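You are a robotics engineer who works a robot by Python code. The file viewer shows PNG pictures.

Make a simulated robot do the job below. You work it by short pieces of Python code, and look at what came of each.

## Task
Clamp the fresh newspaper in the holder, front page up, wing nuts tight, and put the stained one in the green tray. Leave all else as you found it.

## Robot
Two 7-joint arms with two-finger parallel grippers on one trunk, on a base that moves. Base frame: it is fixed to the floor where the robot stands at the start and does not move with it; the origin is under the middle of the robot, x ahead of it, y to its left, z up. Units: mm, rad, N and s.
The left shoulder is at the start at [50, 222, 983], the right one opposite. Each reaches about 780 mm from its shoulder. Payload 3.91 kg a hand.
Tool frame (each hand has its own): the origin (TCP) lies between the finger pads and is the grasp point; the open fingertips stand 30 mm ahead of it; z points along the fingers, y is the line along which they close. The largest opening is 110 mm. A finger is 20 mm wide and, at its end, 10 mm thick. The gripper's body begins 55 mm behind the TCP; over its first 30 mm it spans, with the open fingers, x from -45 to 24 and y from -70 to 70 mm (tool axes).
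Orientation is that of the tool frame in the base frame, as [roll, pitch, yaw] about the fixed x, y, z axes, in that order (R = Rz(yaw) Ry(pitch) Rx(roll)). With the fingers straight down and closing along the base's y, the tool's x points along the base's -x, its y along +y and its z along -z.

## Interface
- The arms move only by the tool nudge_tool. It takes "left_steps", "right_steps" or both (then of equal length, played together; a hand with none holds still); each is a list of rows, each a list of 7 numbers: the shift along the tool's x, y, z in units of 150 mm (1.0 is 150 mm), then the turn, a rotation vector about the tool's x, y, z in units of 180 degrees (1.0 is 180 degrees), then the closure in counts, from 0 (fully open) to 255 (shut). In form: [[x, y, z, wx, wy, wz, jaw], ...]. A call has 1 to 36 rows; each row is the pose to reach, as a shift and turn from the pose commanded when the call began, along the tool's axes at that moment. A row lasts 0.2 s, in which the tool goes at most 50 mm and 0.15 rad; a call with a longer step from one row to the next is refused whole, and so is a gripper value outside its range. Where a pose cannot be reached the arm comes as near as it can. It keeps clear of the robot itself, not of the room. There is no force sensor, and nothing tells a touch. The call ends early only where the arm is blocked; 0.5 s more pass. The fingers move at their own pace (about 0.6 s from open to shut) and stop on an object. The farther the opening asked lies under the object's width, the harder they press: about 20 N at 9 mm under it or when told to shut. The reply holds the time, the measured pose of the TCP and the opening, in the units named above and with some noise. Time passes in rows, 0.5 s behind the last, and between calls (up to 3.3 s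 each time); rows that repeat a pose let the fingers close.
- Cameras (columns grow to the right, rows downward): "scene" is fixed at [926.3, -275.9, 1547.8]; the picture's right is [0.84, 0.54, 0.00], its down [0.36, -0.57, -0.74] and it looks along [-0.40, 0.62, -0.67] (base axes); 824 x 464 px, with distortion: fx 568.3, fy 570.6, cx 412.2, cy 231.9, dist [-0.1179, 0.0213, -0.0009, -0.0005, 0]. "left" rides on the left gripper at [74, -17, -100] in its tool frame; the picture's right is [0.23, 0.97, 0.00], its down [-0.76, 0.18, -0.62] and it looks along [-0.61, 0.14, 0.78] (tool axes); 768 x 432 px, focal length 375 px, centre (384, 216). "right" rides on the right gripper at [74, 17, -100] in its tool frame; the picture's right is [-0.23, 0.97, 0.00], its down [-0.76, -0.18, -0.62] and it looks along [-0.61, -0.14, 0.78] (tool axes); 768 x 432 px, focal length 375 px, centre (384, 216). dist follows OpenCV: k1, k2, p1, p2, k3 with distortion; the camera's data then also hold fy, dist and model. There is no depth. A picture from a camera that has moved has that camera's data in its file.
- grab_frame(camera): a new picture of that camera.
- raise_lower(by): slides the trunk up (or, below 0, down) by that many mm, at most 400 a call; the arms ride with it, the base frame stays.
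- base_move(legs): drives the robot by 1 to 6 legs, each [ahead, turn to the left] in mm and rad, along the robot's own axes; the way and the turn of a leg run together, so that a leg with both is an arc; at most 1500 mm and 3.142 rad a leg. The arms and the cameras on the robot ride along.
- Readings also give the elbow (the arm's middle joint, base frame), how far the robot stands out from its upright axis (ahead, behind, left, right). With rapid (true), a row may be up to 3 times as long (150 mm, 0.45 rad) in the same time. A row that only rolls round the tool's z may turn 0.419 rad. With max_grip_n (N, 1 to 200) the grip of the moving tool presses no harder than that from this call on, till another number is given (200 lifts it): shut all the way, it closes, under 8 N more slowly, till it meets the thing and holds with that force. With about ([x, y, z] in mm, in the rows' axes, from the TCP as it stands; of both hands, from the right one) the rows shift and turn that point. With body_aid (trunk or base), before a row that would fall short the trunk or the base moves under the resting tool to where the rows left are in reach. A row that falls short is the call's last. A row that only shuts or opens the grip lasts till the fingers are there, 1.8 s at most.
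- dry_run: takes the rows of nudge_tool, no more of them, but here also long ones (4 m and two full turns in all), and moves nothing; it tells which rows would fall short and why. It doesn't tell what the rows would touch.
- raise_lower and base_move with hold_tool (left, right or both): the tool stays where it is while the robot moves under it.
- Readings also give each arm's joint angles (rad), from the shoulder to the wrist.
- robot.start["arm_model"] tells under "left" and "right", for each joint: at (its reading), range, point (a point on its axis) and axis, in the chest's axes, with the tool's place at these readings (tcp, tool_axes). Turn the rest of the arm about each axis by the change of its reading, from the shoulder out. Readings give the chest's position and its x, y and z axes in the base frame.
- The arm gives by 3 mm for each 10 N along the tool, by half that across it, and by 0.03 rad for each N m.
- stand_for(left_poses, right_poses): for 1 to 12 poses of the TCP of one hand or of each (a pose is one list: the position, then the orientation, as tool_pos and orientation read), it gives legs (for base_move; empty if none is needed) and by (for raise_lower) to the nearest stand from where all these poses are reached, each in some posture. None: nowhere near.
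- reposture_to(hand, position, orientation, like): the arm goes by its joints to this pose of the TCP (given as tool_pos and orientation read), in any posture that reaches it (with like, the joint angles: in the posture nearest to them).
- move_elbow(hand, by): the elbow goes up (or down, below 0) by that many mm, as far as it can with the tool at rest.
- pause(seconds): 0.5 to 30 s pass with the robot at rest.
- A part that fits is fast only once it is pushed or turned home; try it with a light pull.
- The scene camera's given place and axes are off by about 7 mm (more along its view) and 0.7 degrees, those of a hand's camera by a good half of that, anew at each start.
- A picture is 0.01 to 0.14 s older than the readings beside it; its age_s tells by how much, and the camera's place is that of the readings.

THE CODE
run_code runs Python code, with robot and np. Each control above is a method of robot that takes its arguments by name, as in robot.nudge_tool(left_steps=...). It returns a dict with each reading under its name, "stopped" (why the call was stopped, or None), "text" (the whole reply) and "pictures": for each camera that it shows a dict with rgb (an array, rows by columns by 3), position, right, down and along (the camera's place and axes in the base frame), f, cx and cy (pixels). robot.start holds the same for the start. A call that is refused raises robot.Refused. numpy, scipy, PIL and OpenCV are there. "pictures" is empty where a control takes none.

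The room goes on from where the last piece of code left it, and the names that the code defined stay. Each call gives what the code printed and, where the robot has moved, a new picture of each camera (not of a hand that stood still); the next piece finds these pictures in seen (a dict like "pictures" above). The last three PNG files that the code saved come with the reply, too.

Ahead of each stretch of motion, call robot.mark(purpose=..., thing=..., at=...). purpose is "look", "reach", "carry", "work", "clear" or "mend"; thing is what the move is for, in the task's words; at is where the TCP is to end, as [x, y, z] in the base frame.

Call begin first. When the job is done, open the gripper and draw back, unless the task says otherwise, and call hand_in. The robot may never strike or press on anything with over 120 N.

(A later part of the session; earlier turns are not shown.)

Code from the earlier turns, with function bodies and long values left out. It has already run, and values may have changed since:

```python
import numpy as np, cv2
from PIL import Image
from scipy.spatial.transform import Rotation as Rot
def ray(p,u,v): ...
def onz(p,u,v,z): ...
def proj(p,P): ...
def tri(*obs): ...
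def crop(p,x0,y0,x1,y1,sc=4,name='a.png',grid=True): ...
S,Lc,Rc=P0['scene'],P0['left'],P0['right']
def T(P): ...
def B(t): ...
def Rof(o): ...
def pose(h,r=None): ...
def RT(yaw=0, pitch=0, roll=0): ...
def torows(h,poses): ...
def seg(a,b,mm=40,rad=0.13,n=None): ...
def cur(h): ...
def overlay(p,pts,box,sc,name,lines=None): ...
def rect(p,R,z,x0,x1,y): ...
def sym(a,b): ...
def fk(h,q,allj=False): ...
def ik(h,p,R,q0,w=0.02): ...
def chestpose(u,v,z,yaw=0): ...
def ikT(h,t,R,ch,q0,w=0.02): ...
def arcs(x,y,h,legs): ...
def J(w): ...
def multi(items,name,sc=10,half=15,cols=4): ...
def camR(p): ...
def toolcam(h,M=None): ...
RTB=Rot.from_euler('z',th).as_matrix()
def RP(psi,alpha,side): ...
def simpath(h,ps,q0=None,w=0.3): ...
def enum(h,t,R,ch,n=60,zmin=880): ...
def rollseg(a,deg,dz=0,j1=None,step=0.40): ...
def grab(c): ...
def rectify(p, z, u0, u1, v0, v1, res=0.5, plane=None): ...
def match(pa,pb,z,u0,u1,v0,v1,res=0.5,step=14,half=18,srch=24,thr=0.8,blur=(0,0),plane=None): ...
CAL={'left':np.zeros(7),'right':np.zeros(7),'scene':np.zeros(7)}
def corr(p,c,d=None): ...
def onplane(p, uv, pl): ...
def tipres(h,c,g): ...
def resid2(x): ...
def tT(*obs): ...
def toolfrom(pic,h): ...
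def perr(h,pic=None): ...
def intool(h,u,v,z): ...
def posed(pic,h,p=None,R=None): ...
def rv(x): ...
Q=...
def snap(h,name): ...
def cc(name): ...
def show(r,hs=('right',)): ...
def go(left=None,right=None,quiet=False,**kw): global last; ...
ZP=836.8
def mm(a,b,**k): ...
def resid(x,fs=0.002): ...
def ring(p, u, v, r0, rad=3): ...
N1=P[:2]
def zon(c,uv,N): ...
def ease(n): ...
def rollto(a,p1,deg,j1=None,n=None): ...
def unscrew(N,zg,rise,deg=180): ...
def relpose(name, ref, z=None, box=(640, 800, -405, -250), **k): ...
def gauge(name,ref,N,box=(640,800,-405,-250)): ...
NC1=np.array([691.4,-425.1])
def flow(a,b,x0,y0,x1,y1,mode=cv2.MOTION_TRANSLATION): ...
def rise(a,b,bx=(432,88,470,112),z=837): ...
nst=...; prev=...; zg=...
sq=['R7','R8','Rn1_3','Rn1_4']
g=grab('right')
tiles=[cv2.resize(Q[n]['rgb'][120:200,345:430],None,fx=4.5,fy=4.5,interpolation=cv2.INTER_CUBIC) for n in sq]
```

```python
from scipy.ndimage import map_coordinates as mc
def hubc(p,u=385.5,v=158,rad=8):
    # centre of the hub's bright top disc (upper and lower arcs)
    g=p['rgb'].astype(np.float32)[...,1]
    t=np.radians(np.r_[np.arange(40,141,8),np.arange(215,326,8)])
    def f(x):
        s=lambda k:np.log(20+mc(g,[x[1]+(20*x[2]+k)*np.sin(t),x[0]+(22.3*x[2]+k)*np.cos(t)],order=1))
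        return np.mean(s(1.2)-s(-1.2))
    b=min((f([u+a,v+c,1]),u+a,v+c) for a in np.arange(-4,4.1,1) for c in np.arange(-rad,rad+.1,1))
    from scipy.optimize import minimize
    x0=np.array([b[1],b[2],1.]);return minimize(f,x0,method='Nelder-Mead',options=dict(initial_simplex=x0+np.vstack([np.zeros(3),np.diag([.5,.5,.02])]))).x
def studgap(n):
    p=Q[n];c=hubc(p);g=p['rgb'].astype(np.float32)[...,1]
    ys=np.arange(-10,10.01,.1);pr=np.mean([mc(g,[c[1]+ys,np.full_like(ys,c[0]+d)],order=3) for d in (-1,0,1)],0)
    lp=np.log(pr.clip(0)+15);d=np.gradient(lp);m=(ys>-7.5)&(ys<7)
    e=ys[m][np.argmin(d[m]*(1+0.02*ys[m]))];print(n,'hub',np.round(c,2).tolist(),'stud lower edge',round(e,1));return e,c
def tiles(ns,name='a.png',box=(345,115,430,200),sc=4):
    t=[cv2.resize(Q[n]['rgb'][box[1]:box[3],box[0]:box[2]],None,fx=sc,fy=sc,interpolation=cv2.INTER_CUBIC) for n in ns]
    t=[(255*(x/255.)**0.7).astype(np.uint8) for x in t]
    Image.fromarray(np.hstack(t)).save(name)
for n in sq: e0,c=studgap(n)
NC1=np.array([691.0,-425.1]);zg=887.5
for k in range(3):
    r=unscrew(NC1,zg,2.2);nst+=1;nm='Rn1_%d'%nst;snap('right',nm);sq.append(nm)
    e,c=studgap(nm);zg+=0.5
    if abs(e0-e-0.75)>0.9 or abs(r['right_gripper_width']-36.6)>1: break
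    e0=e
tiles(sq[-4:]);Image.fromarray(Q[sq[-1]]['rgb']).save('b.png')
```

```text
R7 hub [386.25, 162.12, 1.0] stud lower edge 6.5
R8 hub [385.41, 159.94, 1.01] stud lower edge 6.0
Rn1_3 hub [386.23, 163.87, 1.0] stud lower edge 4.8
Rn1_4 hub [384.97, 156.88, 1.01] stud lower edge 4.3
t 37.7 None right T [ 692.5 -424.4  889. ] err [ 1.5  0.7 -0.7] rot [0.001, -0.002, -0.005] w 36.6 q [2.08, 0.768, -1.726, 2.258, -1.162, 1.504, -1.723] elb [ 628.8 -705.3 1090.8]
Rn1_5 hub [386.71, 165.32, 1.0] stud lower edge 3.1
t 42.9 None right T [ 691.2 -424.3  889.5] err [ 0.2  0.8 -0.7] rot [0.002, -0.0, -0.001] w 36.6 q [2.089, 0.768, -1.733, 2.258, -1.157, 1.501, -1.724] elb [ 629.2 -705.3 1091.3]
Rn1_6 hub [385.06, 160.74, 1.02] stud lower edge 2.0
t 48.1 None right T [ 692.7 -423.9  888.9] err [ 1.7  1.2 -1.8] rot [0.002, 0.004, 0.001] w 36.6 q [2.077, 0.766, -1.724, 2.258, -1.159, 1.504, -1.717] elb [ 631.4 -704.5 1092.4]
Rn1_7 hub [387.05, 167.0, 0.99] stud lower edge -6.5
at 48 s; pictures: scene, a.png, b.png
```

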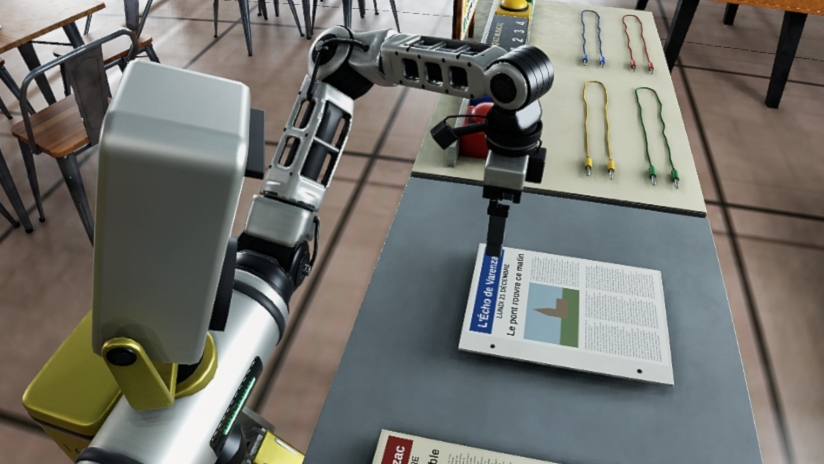

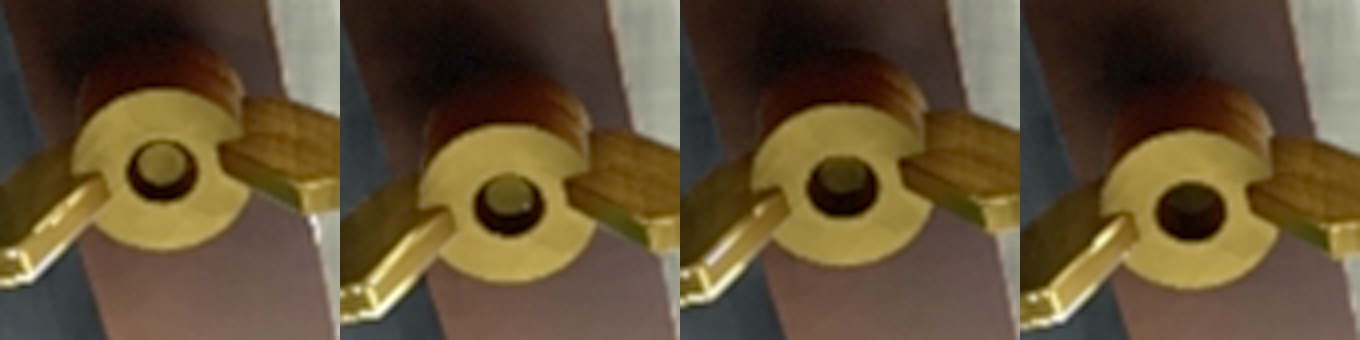

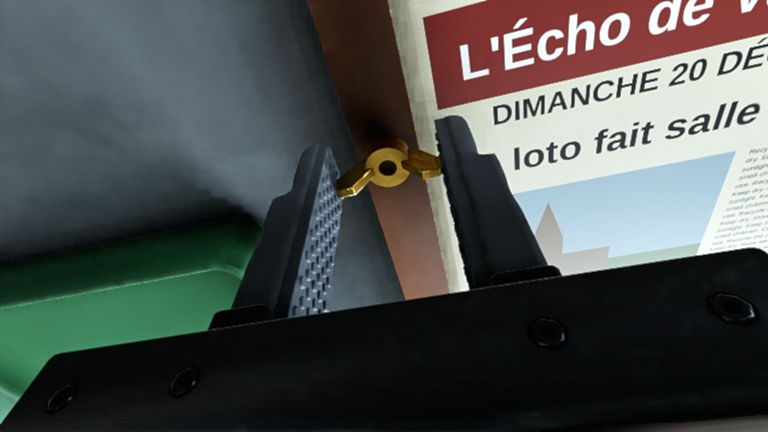

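```python
def boretiles(ns,name='a.png',gam=0.5):
    t=[]
    for n in ns:
        c=hubc(Q[n]);sc=7
        M=np.array([[sc,0,140-sc*c[0]],[0,sc,330-sc*c[1]]],float)
        x=cv2.warpAffine(Q[n]['rgb'],M,(280,500),flags=cv2.INTER_CUBIC)
        x=(255*(x/255.)**gam).astype(np.uint8)
        for k in range(-45,25,5): cv2.line(x,(0,330+k*sc),(8,330+k*sc),(0,255,255),1);cv2.putText(x,str(k),(10,334+k*sc),0,.35,(0,255,255),1)
        t.append(x)
    Image.fromarray(np.hstack(t)).save(name)
boretiles(['R7']+sq[-4:])
for a,b in zip(sq[:-1],sq[1:]):
    fb=flow(Q[a],Q[b],432,88,470,112);print(b,round((hubc(Q[b])[1]-hubc(Q[a])[1]-fb[1])/1.5,2),fb)
```

```text
R8 0.99 [-0.75, -3.66, 1.0]
Rn1_3 0.75 [-0.03, 2.8, 1.0]
Rn1_4 -0.34 [-0.7, -6.49, 1.0]
Rn1_5 1.78 [1.72, 5.76, 0.91]
Rn1_6 0.61 [-0.7, -5.48, 1.0]
Rn1_7 0.57 [1.31, 5.4, 0.94]
at 48 s; pictures: a.png
```

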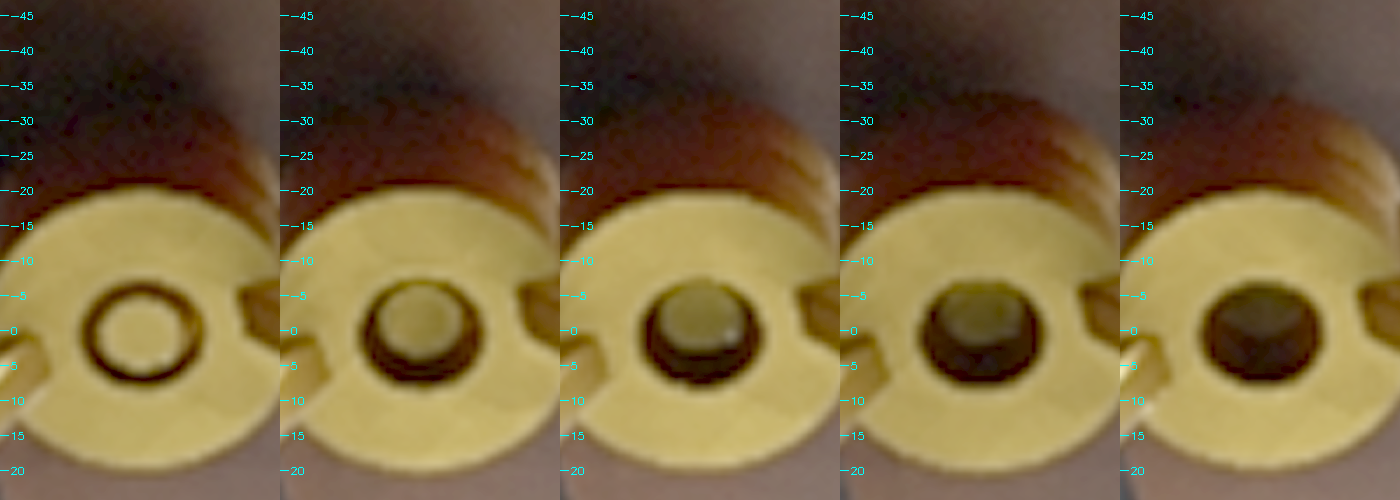

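```python
def studgap(n,lo=-5,hi=7):
    p=Q[n];c=hubc(p,385.5,162);g=p['rgb'].astype(np.float32)[...,1]
    ys=np.arange(-10,10.01,.1);pr=np.mean([mc(g,[c[1]+ys,np.full_like(ys,c[0]+d)],order=3) for d in (-1.5,-.5,.5,1.5)],0)
    lp=np.log(pr.clip(0)+8);d=np.gradient(lp);m=(ys>lo)&(ys<hi)
    e=ys[m][np.argmin(d[m])];print(n,'hub',np.round(c,2).tolist(),'stud lower edge',round(e,1),'contrast',round(-d[m].min()*10,2));return e,c
e0,c=studgap(sq[-1],-3.5,3)
zg=889.5
for k in range(3):
    r=unscrew(NC1,zg,2.5);nst+=1;nm='Rn1_%d'%nst;snap('right',nm);sq.append(nm)
    e,c=studgap(nm,-3.8,3);zg+=0.62
    if abs(e0-e-0.95)>0.9 or abs(r['right_gripper_width']-36.6)>1: break
    e0=e
boretiles(sq[-4:],gam=0.4);Image.fromarray(Q[sq[-1]]['rgb']).save('b.png');print(nst)
```

```text
Rn1_7 hub [387.05, 167.0, 0.99] stud lower edge 0.8 contrast 0.49
t 53.9 None right T [ 692.  -424.9  892.3] err [1.  0.2 0.3] rot [0.003, -0.0, -0.002] w 36.6 q [2.079, 0.77, -1.714, 2.255, -1.155, 1.517, -1.723] elb [ 628.3 -709.  1090.4]
Rn1_8 hub [384.54, 157.25, 1.02] stud lower edge 0.3 contrast 0.09
t 59.1 None right T [ 692.4 -424.7  891.9] err [ 1.4  0.4 -0.7] rot [0.002, -0.0, -0.001] w 36.6 q [2.073, 0.77, -1.71, 2.253, -1.159, 1.517, -1.719] elb [ 633.9 -705.2 1091.3]
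Rn1_9 hub [387.03, 168.21, 0.99] stud lower edge -0.3 contrast 0.09
t 64.4 None right T [ 692.3 -424.6  893.6] err [1.3 0.5 0.4] rot [-0.003, 0.0, -0.001] w 36.6 q [2.079, 0.77, -1.716, 2.257, -1.157, 1.51, -1.721] elb [ 628.6 -706.4 1092.7]
Rn1_10 hub [384.87, 156.57, 1.03] stud lower edge 0.9 contrast 0.09
10
at 64 s; pictures: scene, right, a.png, b.png
```

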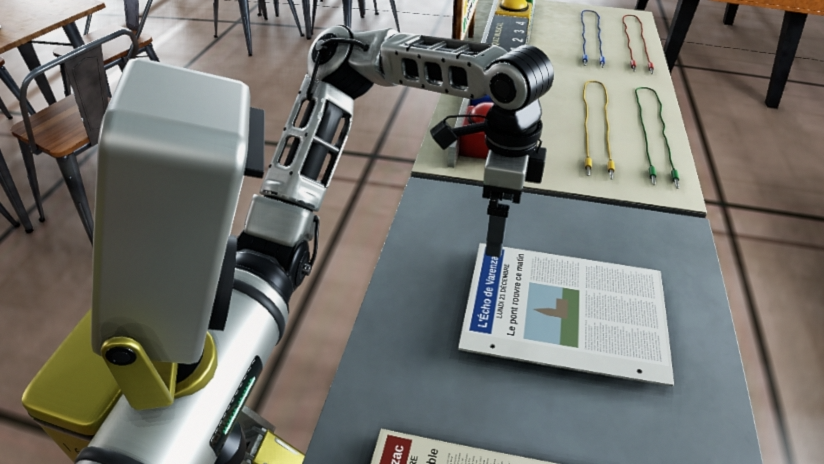

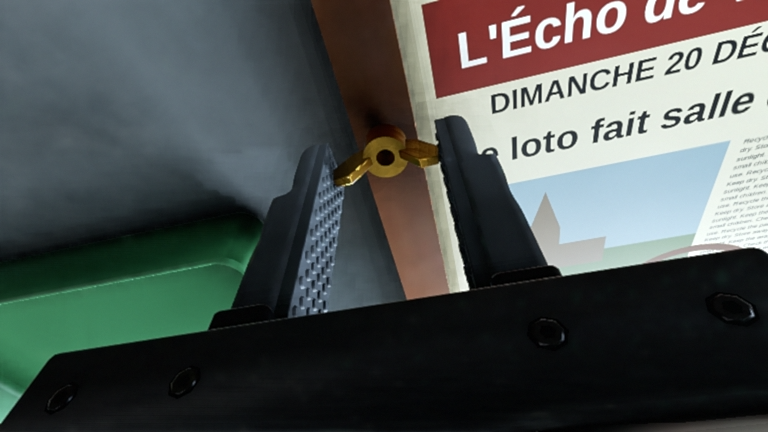

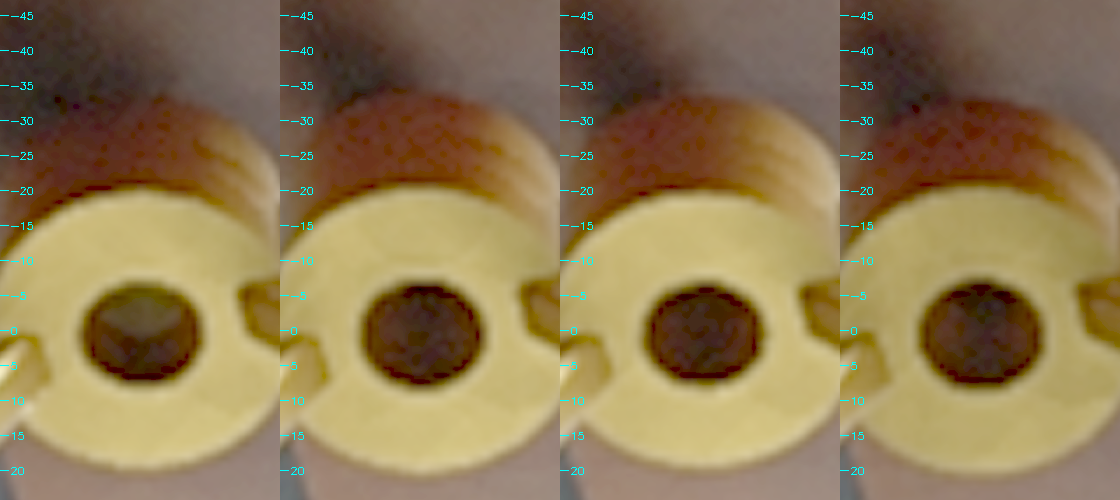

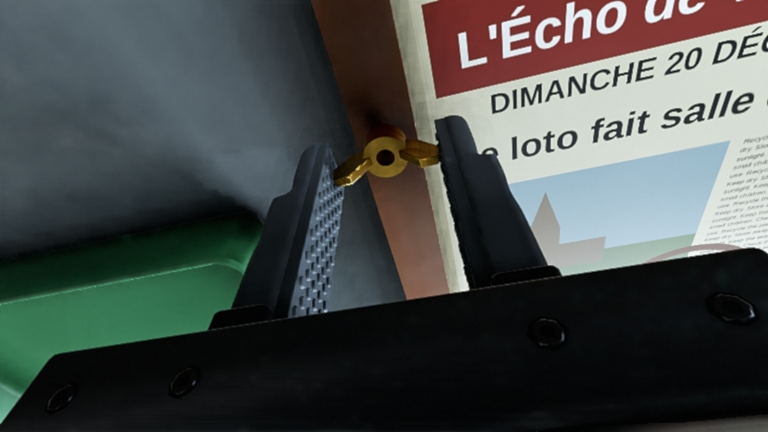

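```python
def corner(p,u,v,w=5):
    g=cv2.cvtColor(p['rgb'],cv2.COLOR_RGB2GRAY).astype(np.float32)
    c=np.array([[[u,v]]],np.float32);cv2.cornerSubPix(g,c,(w,w),(-1,-1),(3,50,.01));return c[0,0]
def bannerc(p):
    im=p['rgb'].astype(float);red=(im[...,0]>1.7*im[...,1])&(im[...,0]>70)
    ys,xs=np.nonzero(red[70:130,428:470]);k=np.argmax(ys-0.5*xs);return corner(p,xs[k]+428,ys[k]+70)
for n in sq:
    hb=hubc(Q[n],385.5,162);bc=bannerc(Q[n]);c=cc(n)
    Pb=T(onz(c,*bc,837));o,d=ray(c,*hb[:2]);o=T(o);d=T(d)
    if n=='R7': du=N1[0]-Pb[0]
    t=(Pb[0]+du-o[0])/d[0];print(n,bc,Pb,'hub',o+t*d,'tcp',T(Q[n]['tool'][0]))
```

```text
R7 [437.8 108.9] [ 687.4 -403.9  837. ] hub [ 691.7 -425.9  862.6] tcp [ 691.6 -425.8  887.5]
R8 [437.4 105.4] [ 687.4 -403.7  837. ] hub [ 691.8 -425.9  863.4] tcp [ 692.6 -425.6  888.3]
Rn1_3 [437.4 108.3] [ 690.3 -402.6  837. ] hub [ 694.6 -425.1  864.4] tcp [ 692.9 -424.8  890.6]
Rn1_4 [436.3 101.7] [ 686.1 -402.2  837. ] hub [ 690.5 -424.2  863.9] tcp [ 692.4 -424.2  888.9]
Rn1_5 [437.5 108.6] [ 689.1 -402.4  837. ] hub [ 693.4 -424.4  865.2] tcp [ 692.5 -424.4  889. ]
Rn1_6 [436.7 103.3] [ 685.6 -402.4  837. ] hub [ 690.  -424.5  865.8] tcp [ 691.2 -424.3  889.5]
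Rn1_7 [437.6 109.6] [ 689.4 -402.   837. ] hub [ 693.8 -423.9  865.7] tcp [ 692.7 -423.9  888.9]
Rn1_8 [436.3  96.9] [ 685.  -402.7  837. ] hub [ 689.3 -425.   868.7] tcp [ 692.  -424.9  892.3]
Rn1_9 [435.4 106. ] [ 688.9 -403.4  837. ] hub [ 693.2 -424.7  870.1] tcp [ 692.4 -424.7  891.9]
Rn1_10 [436.1  98.3] [ 686.5 -402.2  837. ] hub [ 690.8 -424.7  867.6] tcp [ 692.3 -424.6  893.6]
at 64 s; pictures: none, as the robot has not moved
```

```python
def nutz(n,du):
    hb=hubc(Q[n],385.5,160);bc=bannerc(Q[n]);c=cc(n)
    Pb=T(onz(c,*bc,837));o,d=ray(c,*hb[:2]);o=T(o);d=T(d)
    t=(Pb[0]+du-o[0])/d[0];print(n,bc,Pb,'hub',hb,o+t*d,'tcp',T(Q[n]['tool'][0]))
p,R,j=cur('right')
r=go(right=seg(cur('right'),(p+[0,0,5],R,j),n=2));snap('right','Rn1_p');nutz('Rn1_p',du)
boretiles(['Rn1_10','Rn1_p'],gam=0.45)
```

```text
t 65.3 None right T [ 691.4 -424.9  897.1] err [ 0.4  0.2 -1.1] rot [-0.004, -0.002, 0.0] w 36.6 q [2.086, 0.775, -1.705, 2.253, -1.143, 1.52, -1.724] elb [ 630.8 -708.4 1096.6]
Rn1_p [435.4  94.6] [ 685.5 -402.3  837. ] hub [385.2 156.6   1. ] [ 689.8 -424.8  871.2] tcp [ 691.4 -424.9  897.1]
at 65 s; pictures: scene, right, a.png
```

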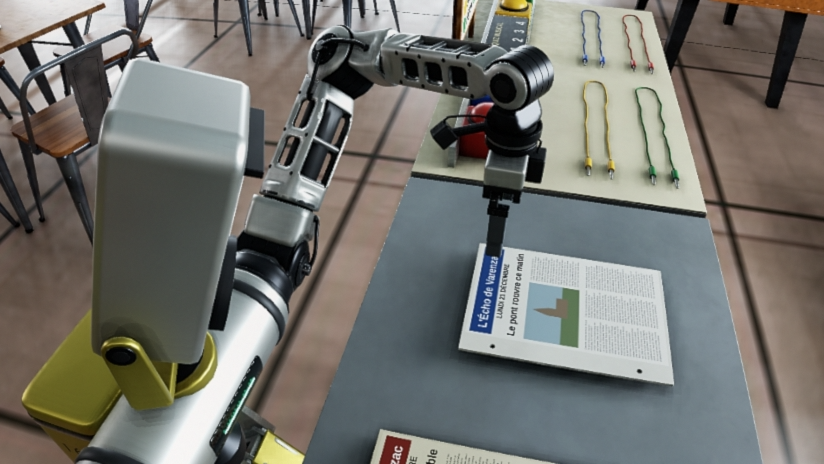

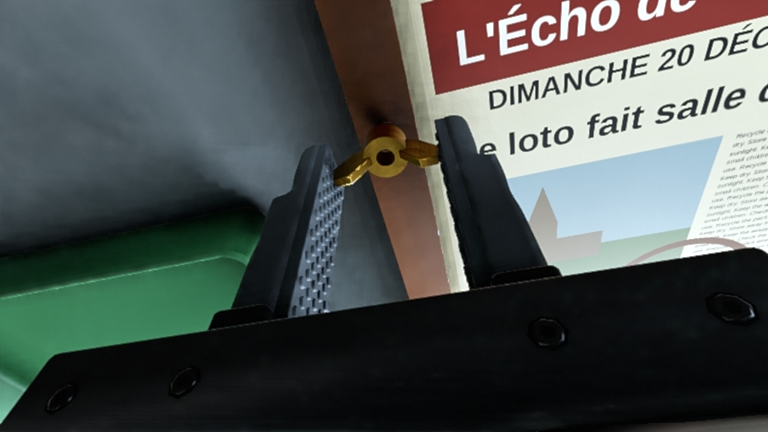

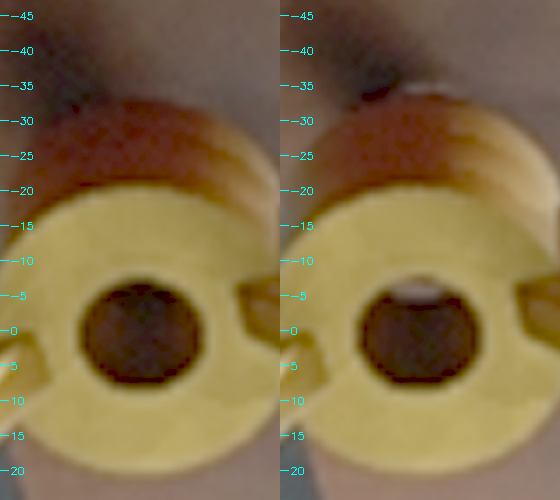

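```python
c1,c2=cc('R1'),cc('R2')
print('tray far left',tT((c1,468,221),(c2,346,110)),'far right',tT((c1,372,252),(c2,159,169)))
print('tray near',[T(onz(c1,*q,850)) for q in [(367,168),(255,223)]])
p,R,j=cur('right')
robot.mark(purpose='carry',thing='near wing nut',at=B([700,-510,849]).tolist())
r=go(right=seg(cur('right'),(p+[0,0,8],R,j),n=1)+seg((p+[0,0,8],R,j),(p+B([0,-12,22]),R,j),n=1));snap('right','Rs1')
crop(Q['Rs1'],340,70,480,200,8,'a.png')
```

```text
tray far left (array([1105.9, -504.5,  860. ]), [0.7, 0.7]) far right (array([1113.3, -792.4,  855.9]), [0.0, 0.0])
tray near [array([ 750.2, -517.7,  850. ]), array([ 753.8, -812. ,  850. ])]
t 66.2 None right T [ 691.  -436.5  918.5] err [-0.   0.6 -1.7] rot [-0.004, -0.002, 0.0] w 36.6 q [2.119, 0.817, -1.669, 2.232, -1.091, 1.58, -1.766] elb [ 618.6 -713.1 1095.5]
at 66 s; pictures: scene, right, a.png
```

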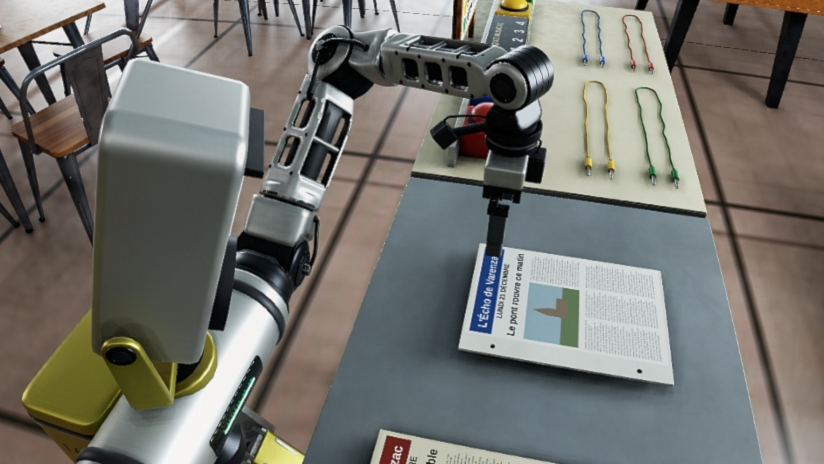

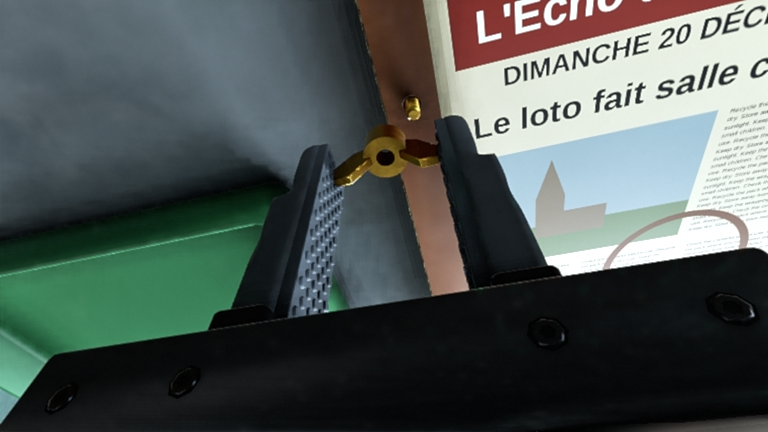

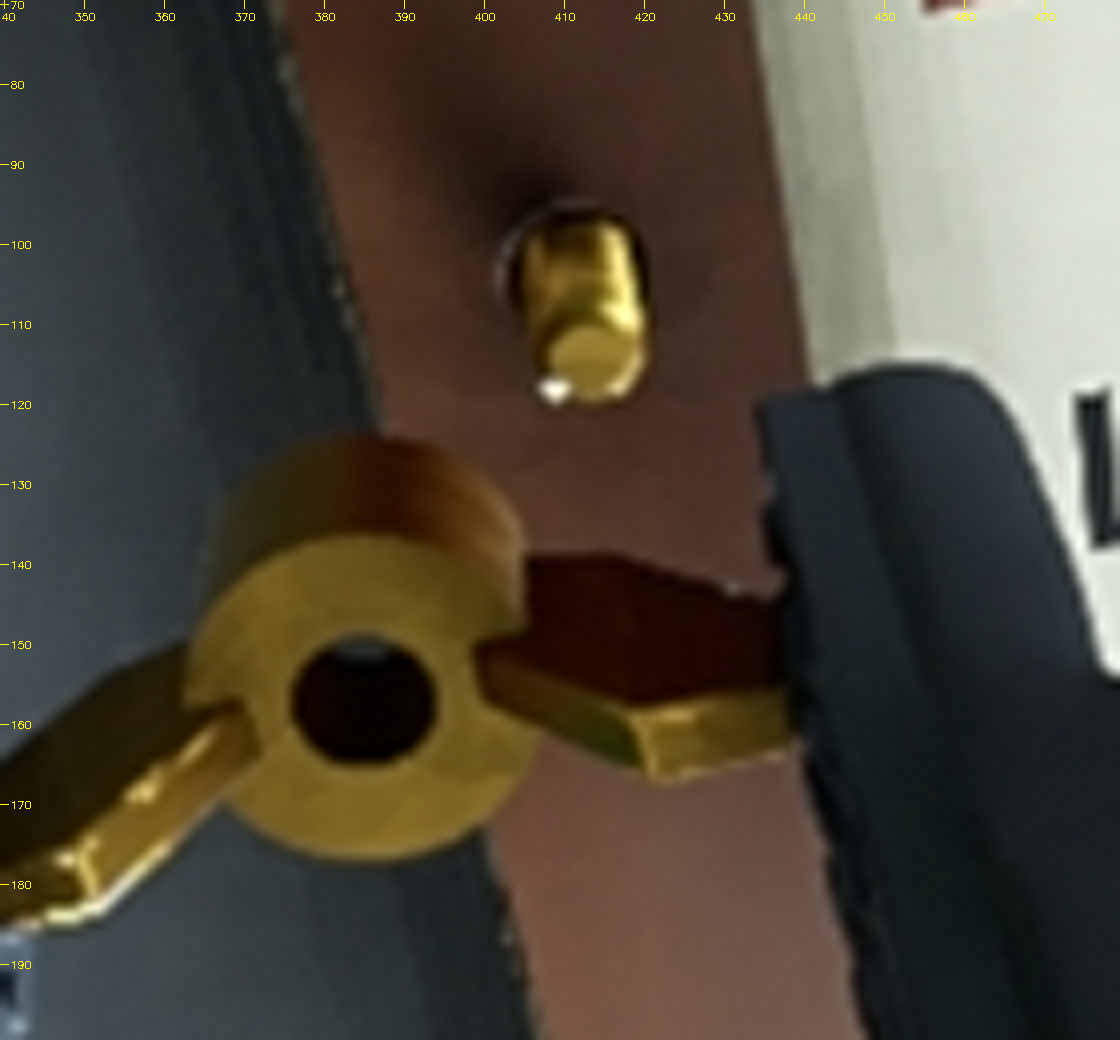

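```python
TC=corr(toolcam('right'),CAL['right'])
def fithub(uvs_top,uv_bot):
    # uvs_top: centre, width px of the top disc
    pass
for zt in (24,26,28):
    ctr=onz(TC,384.9,156.6,zt);e=onz(TC,385.5,136.3,zt);rr=np.linalg.norm((e-ctr)[:2])
    hs=np.arange(5,14,.1);vv=proj(TC,[e+[0,0,h] for h in hs])[:,1];print(zt,ctr,'r',round(rr,2),'h',hs[np.argmin(abs(vv-123.7))].round(1),'span',np.linalg.norm(onz(TC,335.5,181.5,zt-9.7)-onz(TC,438,160,zt-9.7)).round(1))
c=cc('Rs1')
for z in (861,862,863):print('stud top',T(onz(c,413.6,114.7,z)),'hole',T(onz(c,411,103.3,z-10.5)))
p,R,j=cur('right')
a=(B([699,-500,905]),R,j);b=(B([699,-520,875]),R,j);c_=(B([699,-520,853]),R,j)
r=go(right=seg(cur('right'),a,mm=35)+seg(a,b)+seg(b,c_,mm=12));snap('right','Rs2')
crop(Q['Rs2'],320,90,460,210,8,'a.png')
```

```text
24 [ 2.7  0.1 24. ] r 7.81 h 9.8 span 34.8
26 [ 1.5 -0.2 26. ] r 7.94 h 9.9 span 35.5
28 [ 0.4 -0.4 28. ] r 8.08 h 10.1 span 36.1
stud top [ 690.5 -424.1  861. ] hole [ 689.7 -424.4  850.5]
stud top [ 690.  -424.1  862. ] hole [ 689.3 -424.4  851.5]
stud top [ 689.6 -424.1  863. ] hole [ 688.9 -424.4  852.5]
t 67.4 None right T [ 700.2 -519.4  854.8] err [1.2 0.6 1.8] rot [-0.002, -0.006, 0.002] w 36.7 q [1.984, 1.131, -1.778, 2.318, -1.332, 1.574, -1.997] elb [ 563.  -770.  1038.5]
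at 67 s; pictures: scene, right, a.png
```

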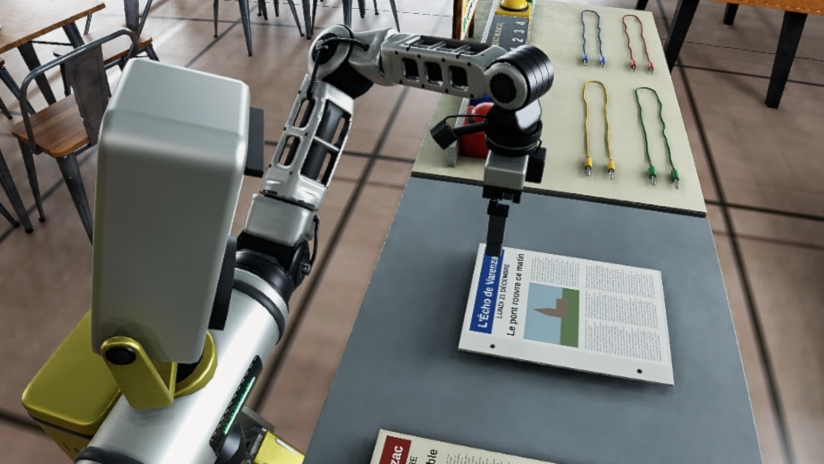

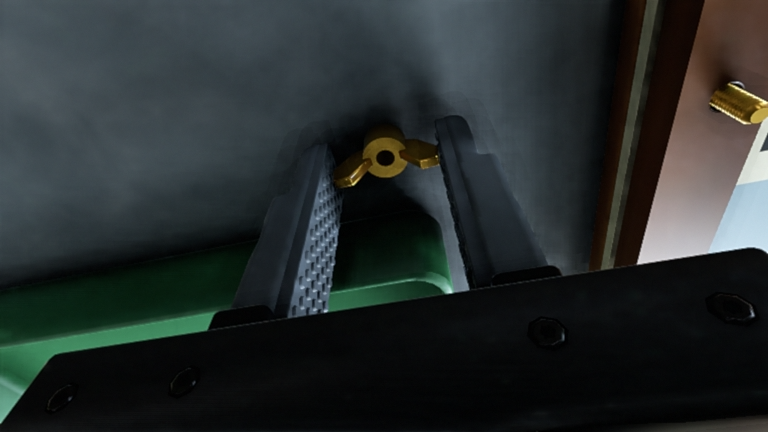

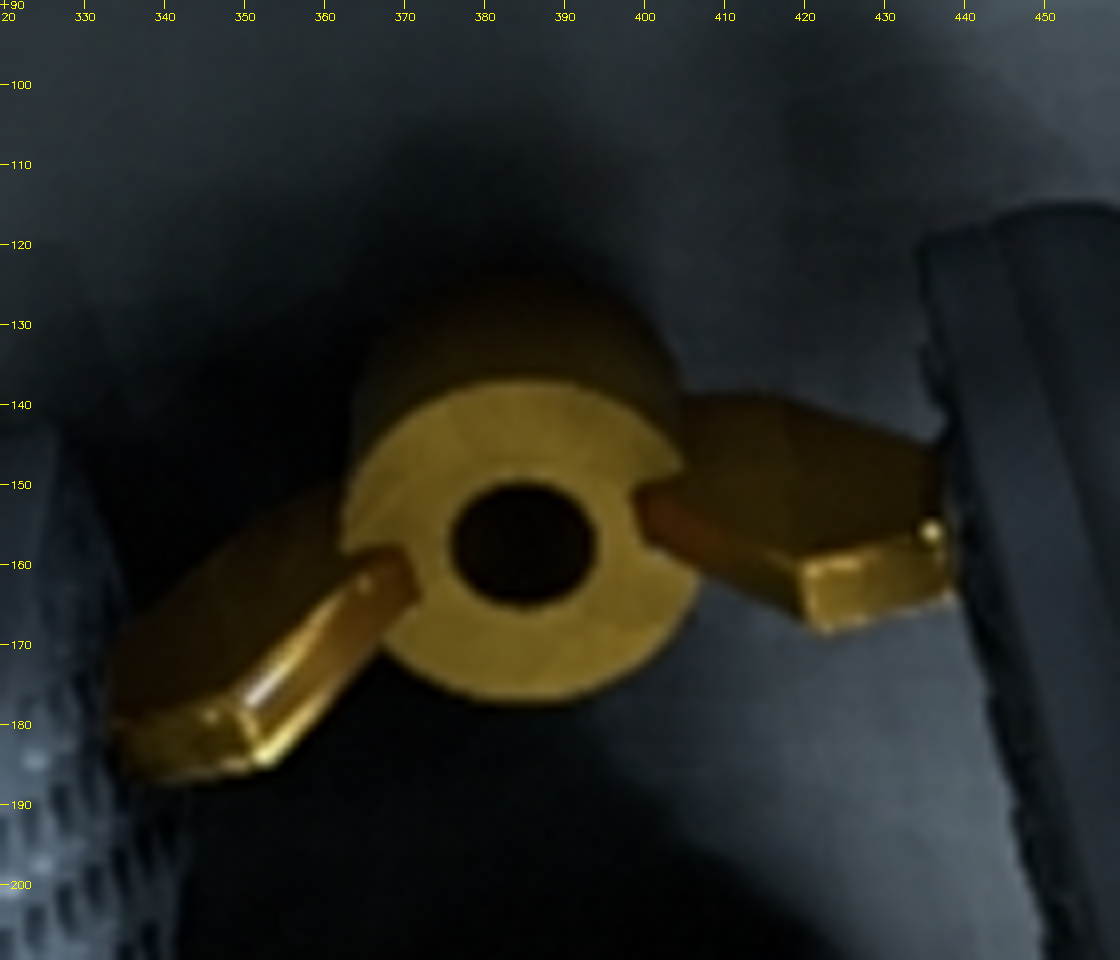

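```python
c=cc('Rs2')
im=Q['Rs2']['rgb'];crop((255*(im/255.)**0.55).astype(np.uint8),570,40,768,200,6,'a.png')
def onv(c,u,v,vv):
    o,d=ray(c,u,v);o=T(o);d=T(d);return o+d*(vv-o[1])/d[1]
c1=cc('Rs1')
print('slat top edges',T(onz(c1,381.5,104,851.5)),T(onz(c1,438.5,104,851.5)))
print(hubc(Q['Rs1']),hubc(Q['Rs2']))
row=im[120].astype(int)
print([(x,row[x].tolist()) for x in range(600,690,2)])
```

```text
slat top edges [ 686.7 -437.   851.5] [ 692.4 -412.7  851.5]
[385.3 156.7   1. ] [384.7 157.1   1. ]
[(600, [9, 11, 12]), (602, [8, 9, 11]), (604, [7, 9, 10]), (606, [7, 9, 9]), (608, [7, 6, 5]), (610, [11, 4, 2]), (612, [13, 5, 2]), (614, [17, 7, 2]), (616, [22, 8, 4]), (618, [23, 9, 4]), (620, [24, 10, 2]), (622, [29, 14, 5]), (624, [28, 15, 4]), (626, [49, 45, 33]), (628, [61, 63, 50]), (630, [63, 66, 53]), (632, [66, 69, 56]), (634, [64, 67, 55]), (636, [32, 32, 23]), (638, [27, 25, 18]), (640, [22, 21, 14]), (642, [19, 14, 8]), (644, [19, 8, 3]), (646, [19, 8, 3]), (648, [21, 10, 4]), (650, [20, 8, 2]), (652, [23, 10, 4]), (654, [23, 9, 3]), (656, [24, 10, 4]), (658, [26, 11, 5]), (660, [25, 11, 5]), (662, [26, 13, 6]), (664, [23, 10, 4]), (666, [21, 9, 3]), (668, [21, 9, 3]), (670, [21, 9, 3]), (672, [17, 5, 0]), (674, [107, 85, 75]), (676, [120, 93, 81]), (678, [118, 92, 79]), (680, [118, 92, 80]), (682, [117, 92, 80]), (684, [116, 92, 79]), (686, [114, 91, 79]), (688, [113, 91, 79])]
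at 67 s; pictures: a.png
```

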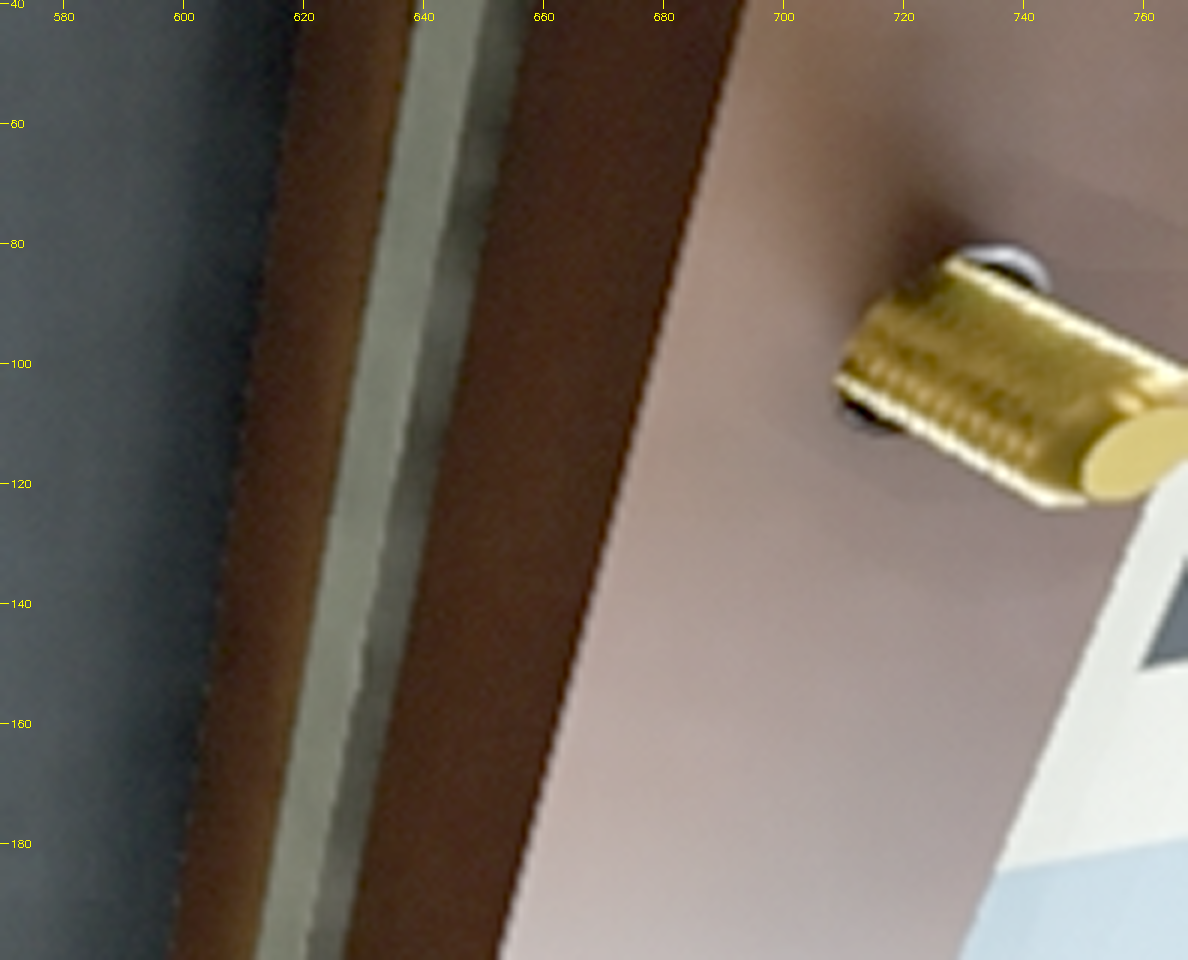

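```python
for vv in (-437,-439):
    print(vv,[onv(c,x,120,vv).round(1).tolist() for x in (608.5,625.7,635,642,673.3)])
print('slat far edge',T(onz(c,762,122,851.5)))
```

```text
-437 [[710.0, -437.0, 816.3], [704.8, -437.0, 827.1], [702.4, -437.0, 832.3], [700.7, -437.0, 835.9], [694.2, -437.0, 849.5]]
-439 [[707.7, -439.0, 820.1], [702.7, -439.0, 830.6], [700.3, -439.0, 835.6], [698.6, -439.0, 839.1], [692.4, -439.0, 852.4]]
slat far edge [ 699.1 -414.7  851.5]
at 67 s; pictures: none, as the robot has not moved
```

```python
p,R,j=cur('right')
a=(p+[0,0,-1.5],R,j);r=go(right=[a]);snap('right','Rs3');print(hubc(Q['Rs3']))
```

```text
t 67.8 None right T [ 700.6 -518.6  854.7] err [1.6 1.4 3.2] rot [-0.002, -0.006, 0.002] w 36.7 q [1.981, 1.133, -1.778, 2.318, -1.335, 1.573, -2.0] elb [ 563.4 -769.9 1036.6]
[384.7 157.8   1. ]
at 68 s; pictures: scene
```

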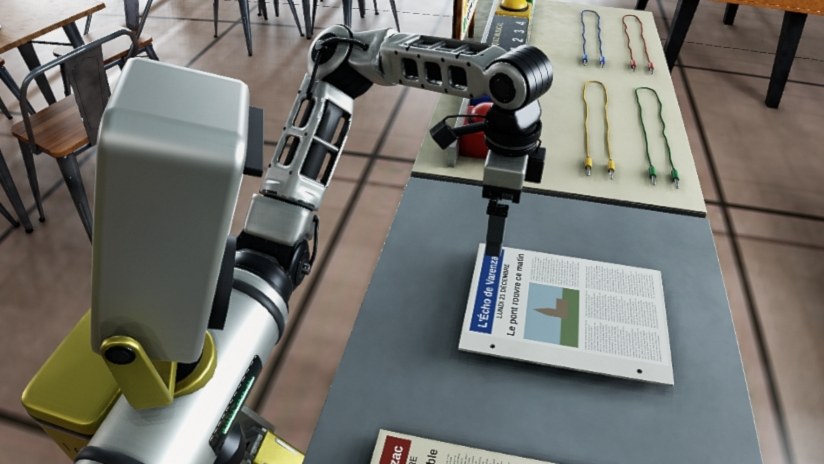

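```python
NUT1_REST=np.array([699.1,-518.8]);ZT=819.3
p,R,j=cur('right')
a=(p+[0,0,2.5],R,J(50));b=(B([699,-520,893]),R,J(50))
robot.mark(purpose='clear',thing='near wing nut',at=b[0].tolist())
r=go(right=[(p+[0,0,2],R,j),(p+[0,0,2],R,J(50))]+seg(a,b,mm=22));snap('right','Rs4')
tgt=B([918,-424,922])
robot.mark(purpose='reach',thing='far wing nut',at=tgt.tolist())
ps=rollto(b,tgt,180,J(60),n=10)
ps=[(p+[0,0,14*np.sin(np.pi*min(1,(k+1)/10))],R,j) for k,(p,R,j) in enumerate(ps)]
print(robot.dry_run(right_steps=torows('right',ps))['text'])
r=go(right=ps);snap('right','Rf0')
crop(Q['Rs4'],320,50,460,170,6,'b.png');crop(Q['Rf0'],320,60,460,180,8,'a.png')
```

```text
t 69.4 None right T [ 700.8 -519.4  892.3] err [ 1.8  0.6 -0.7] rot [0.001, 0.002, 0.001] w 50.7 q [2.046, 1.114, -1.703, 2.271, -1.218, 1.663, -2.007] elb [ 561.2 -770.7 1049.1]
every row is in reach
Traceback (most recent call last):
  File "code39", line 12, in <module>
    r=go(right=ps);snap('right','Rf0')
  File "code23", line 13, in go
    r=robot.nudge_tool(**a,**kw);last=r;hs=[]
Refused: row 1 steps farther than a row can; nothing moved
at 69 s; pictures: scene, right
```

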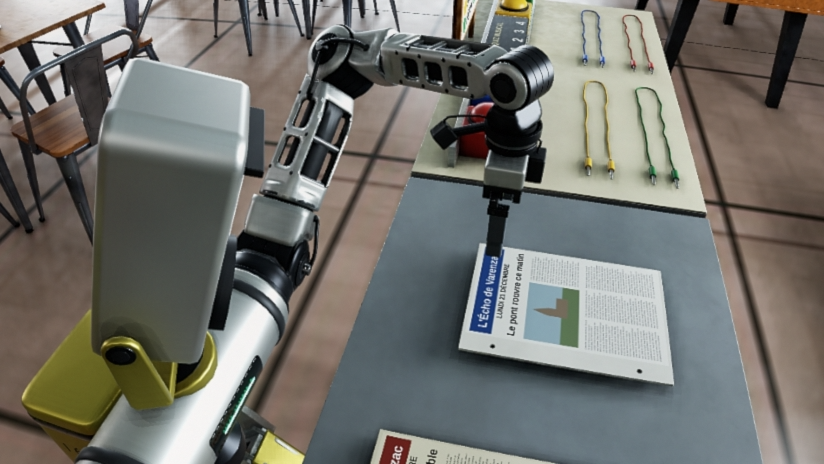

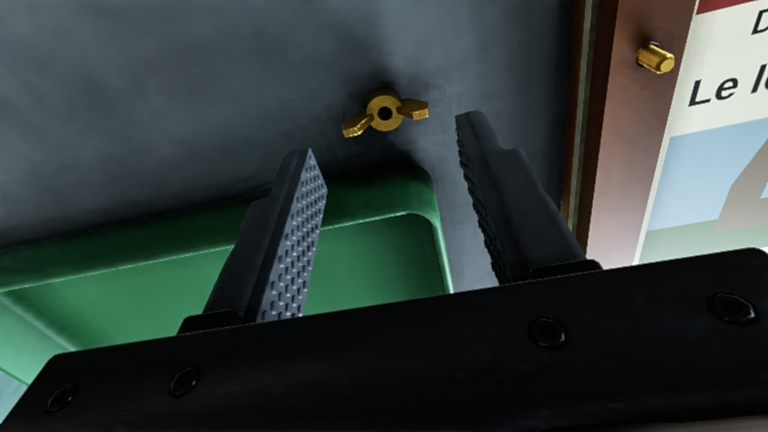

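```python
print('nut1 rest',T(onz(cc('Rs4'),384.8,112.7,ZT+10)))
ts=np.arange(1,23)/22
ps=[(b[0]+(tgt-b[0])*(3*t*t-2*t**3)*np.array([1,1,0])+np.array([0,0,(tgt[2]-b[0][2])*min(1,t*4)]),b[1]@Rot.from_euler('z',np.pi*t).as_matrix(),J(50+10*t)) for t in ts]
r=go(right=ps);snap('right','Rf0')
crop(Q['Rf0'],320,60,460,180,8,'a.png')
```

```text
nut1 rest [ 698.8 -519.4  829.3]
t 74.2 None right T [ 919.7 -424.5  921.5] err [ 1.7 -0.5 -0.5] rot [0.002, -0.002, 0.007] w 58.5 q [2.093, 0.335, -2.044, 1.187, -1.009, 1.517, 0.698] elb [ 685.  -599.  1115.4]
at 74 s; pictures: scene, right, a.png
```

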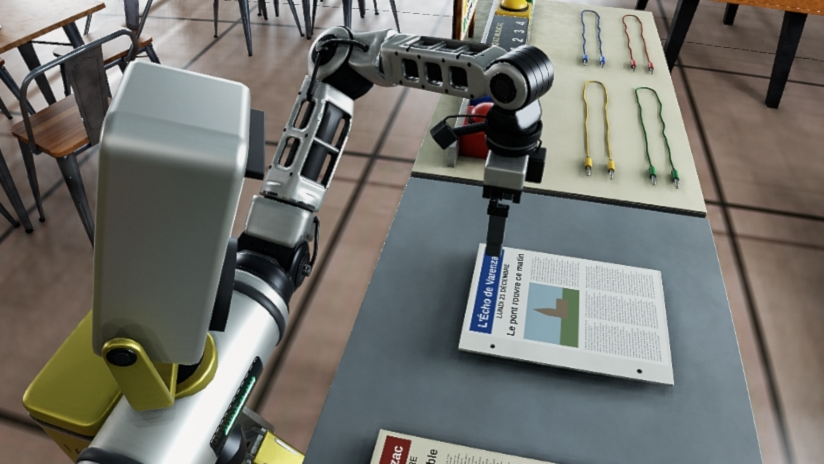

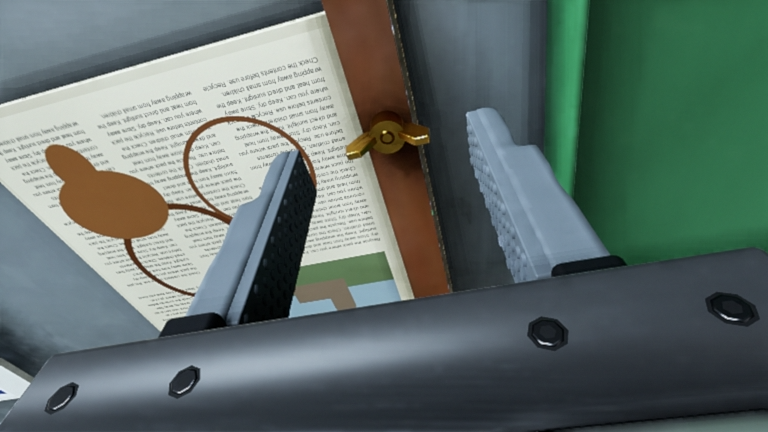

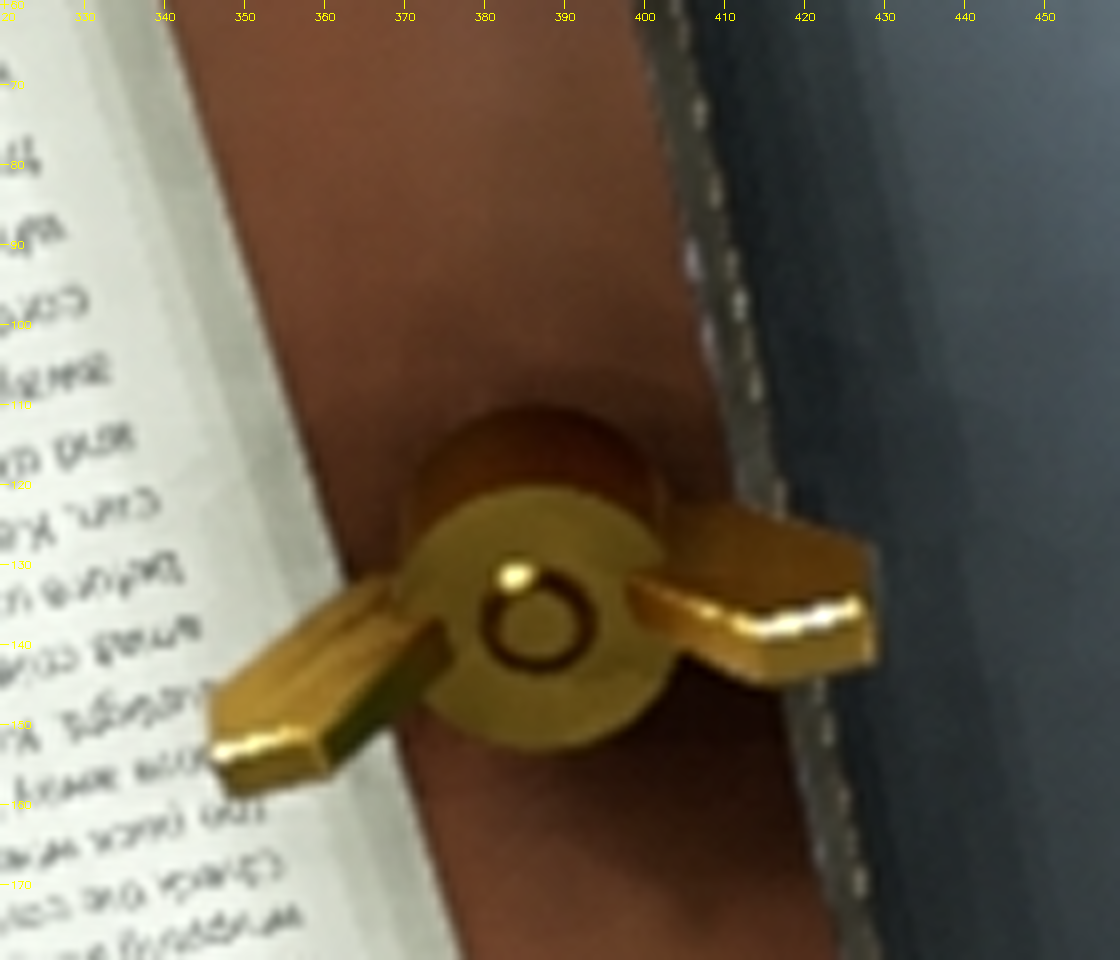

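```python
c=cc('Rf0');N2=T(onz(c,386.7,136.8,861.6));w1=T(onz(c,347.2,156.3,871.5));w2=T(onz(c,428,138.2,871.5));print(N2,w1,w2,np.degrees(np.arctan2(w1[0]-w2[0],w1[1]-w2[1])))
NC2=N2[:2]+[-1.0,0.0]
a=(B([*NC2,886.5]),RT(0,0,180),J(50))
r=go(right=seg(cur('right'),a,mm=13));snap('right','Rf1');hb=hubc(Q['Rf1'],386,161);print(hb,T(onz(cc('Rf1'),*hb[:2],861.6)))
d=T(onz(cc('Rf1'),*hb[:2],861.6))[:2]-T(pose('right')[0])[:2];print(d)
assert np.linalg.norm(d)<2.5
NC2=NC2+d*0.8
robot.mark(purpose='work',thing='far wing nut',at=a[0].tolist())
a=(B([*NC2,886.5]),RT(0,0,180),J(50));g=(a[0],a[1],J(24))
r=go(right=[a,g]+rollseg(g,-10,step=0.09));snap('right','Rf2')
M=match(cc('Rf1'),cc('Rf2'),ZP,840,975,-405,-250,step=8)
a=np.array([m[2] for m in M]);print(len(a),np.median(a,0),a.std(0))
```

```text
[ 911.7 -423.   861.6] [ 911.6 -405.5  871.5] [ 912.  -440.6  871.5] -0.6102195709353679
t 75.3 None right T [ 910.7 -424.2  885.4] err [ 0.1 -1.2 -1.1] rot [0.002, -0.001, 0.0] w 50.4 q [2.056, 0.367, -2.061, 1.29, -1.045, 1.433, 0.745] elb [ 689.6 -606.5 1106.6]
[386.3 160.2   1. ] [ 912.  -424.4  861.6]
[ 1.2 -0.2]
t 76.6 None right T [ 912.6 -423.9  887.5] err [ 0.9 -0.7  1. ] rot [0.002, -0.004, 0.003] w 36.8 q [2.039, 0.37, -2.035, 1.278, -1.066, 1.45, 0.574] elb [ 692.8 -601.9 1101.6]
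141 [ 913.  -324.    -0.6    1.8    0.9] [28.4 34.4  0.9  2.4  0.1]
at 77 s; pictures: scene, right
```

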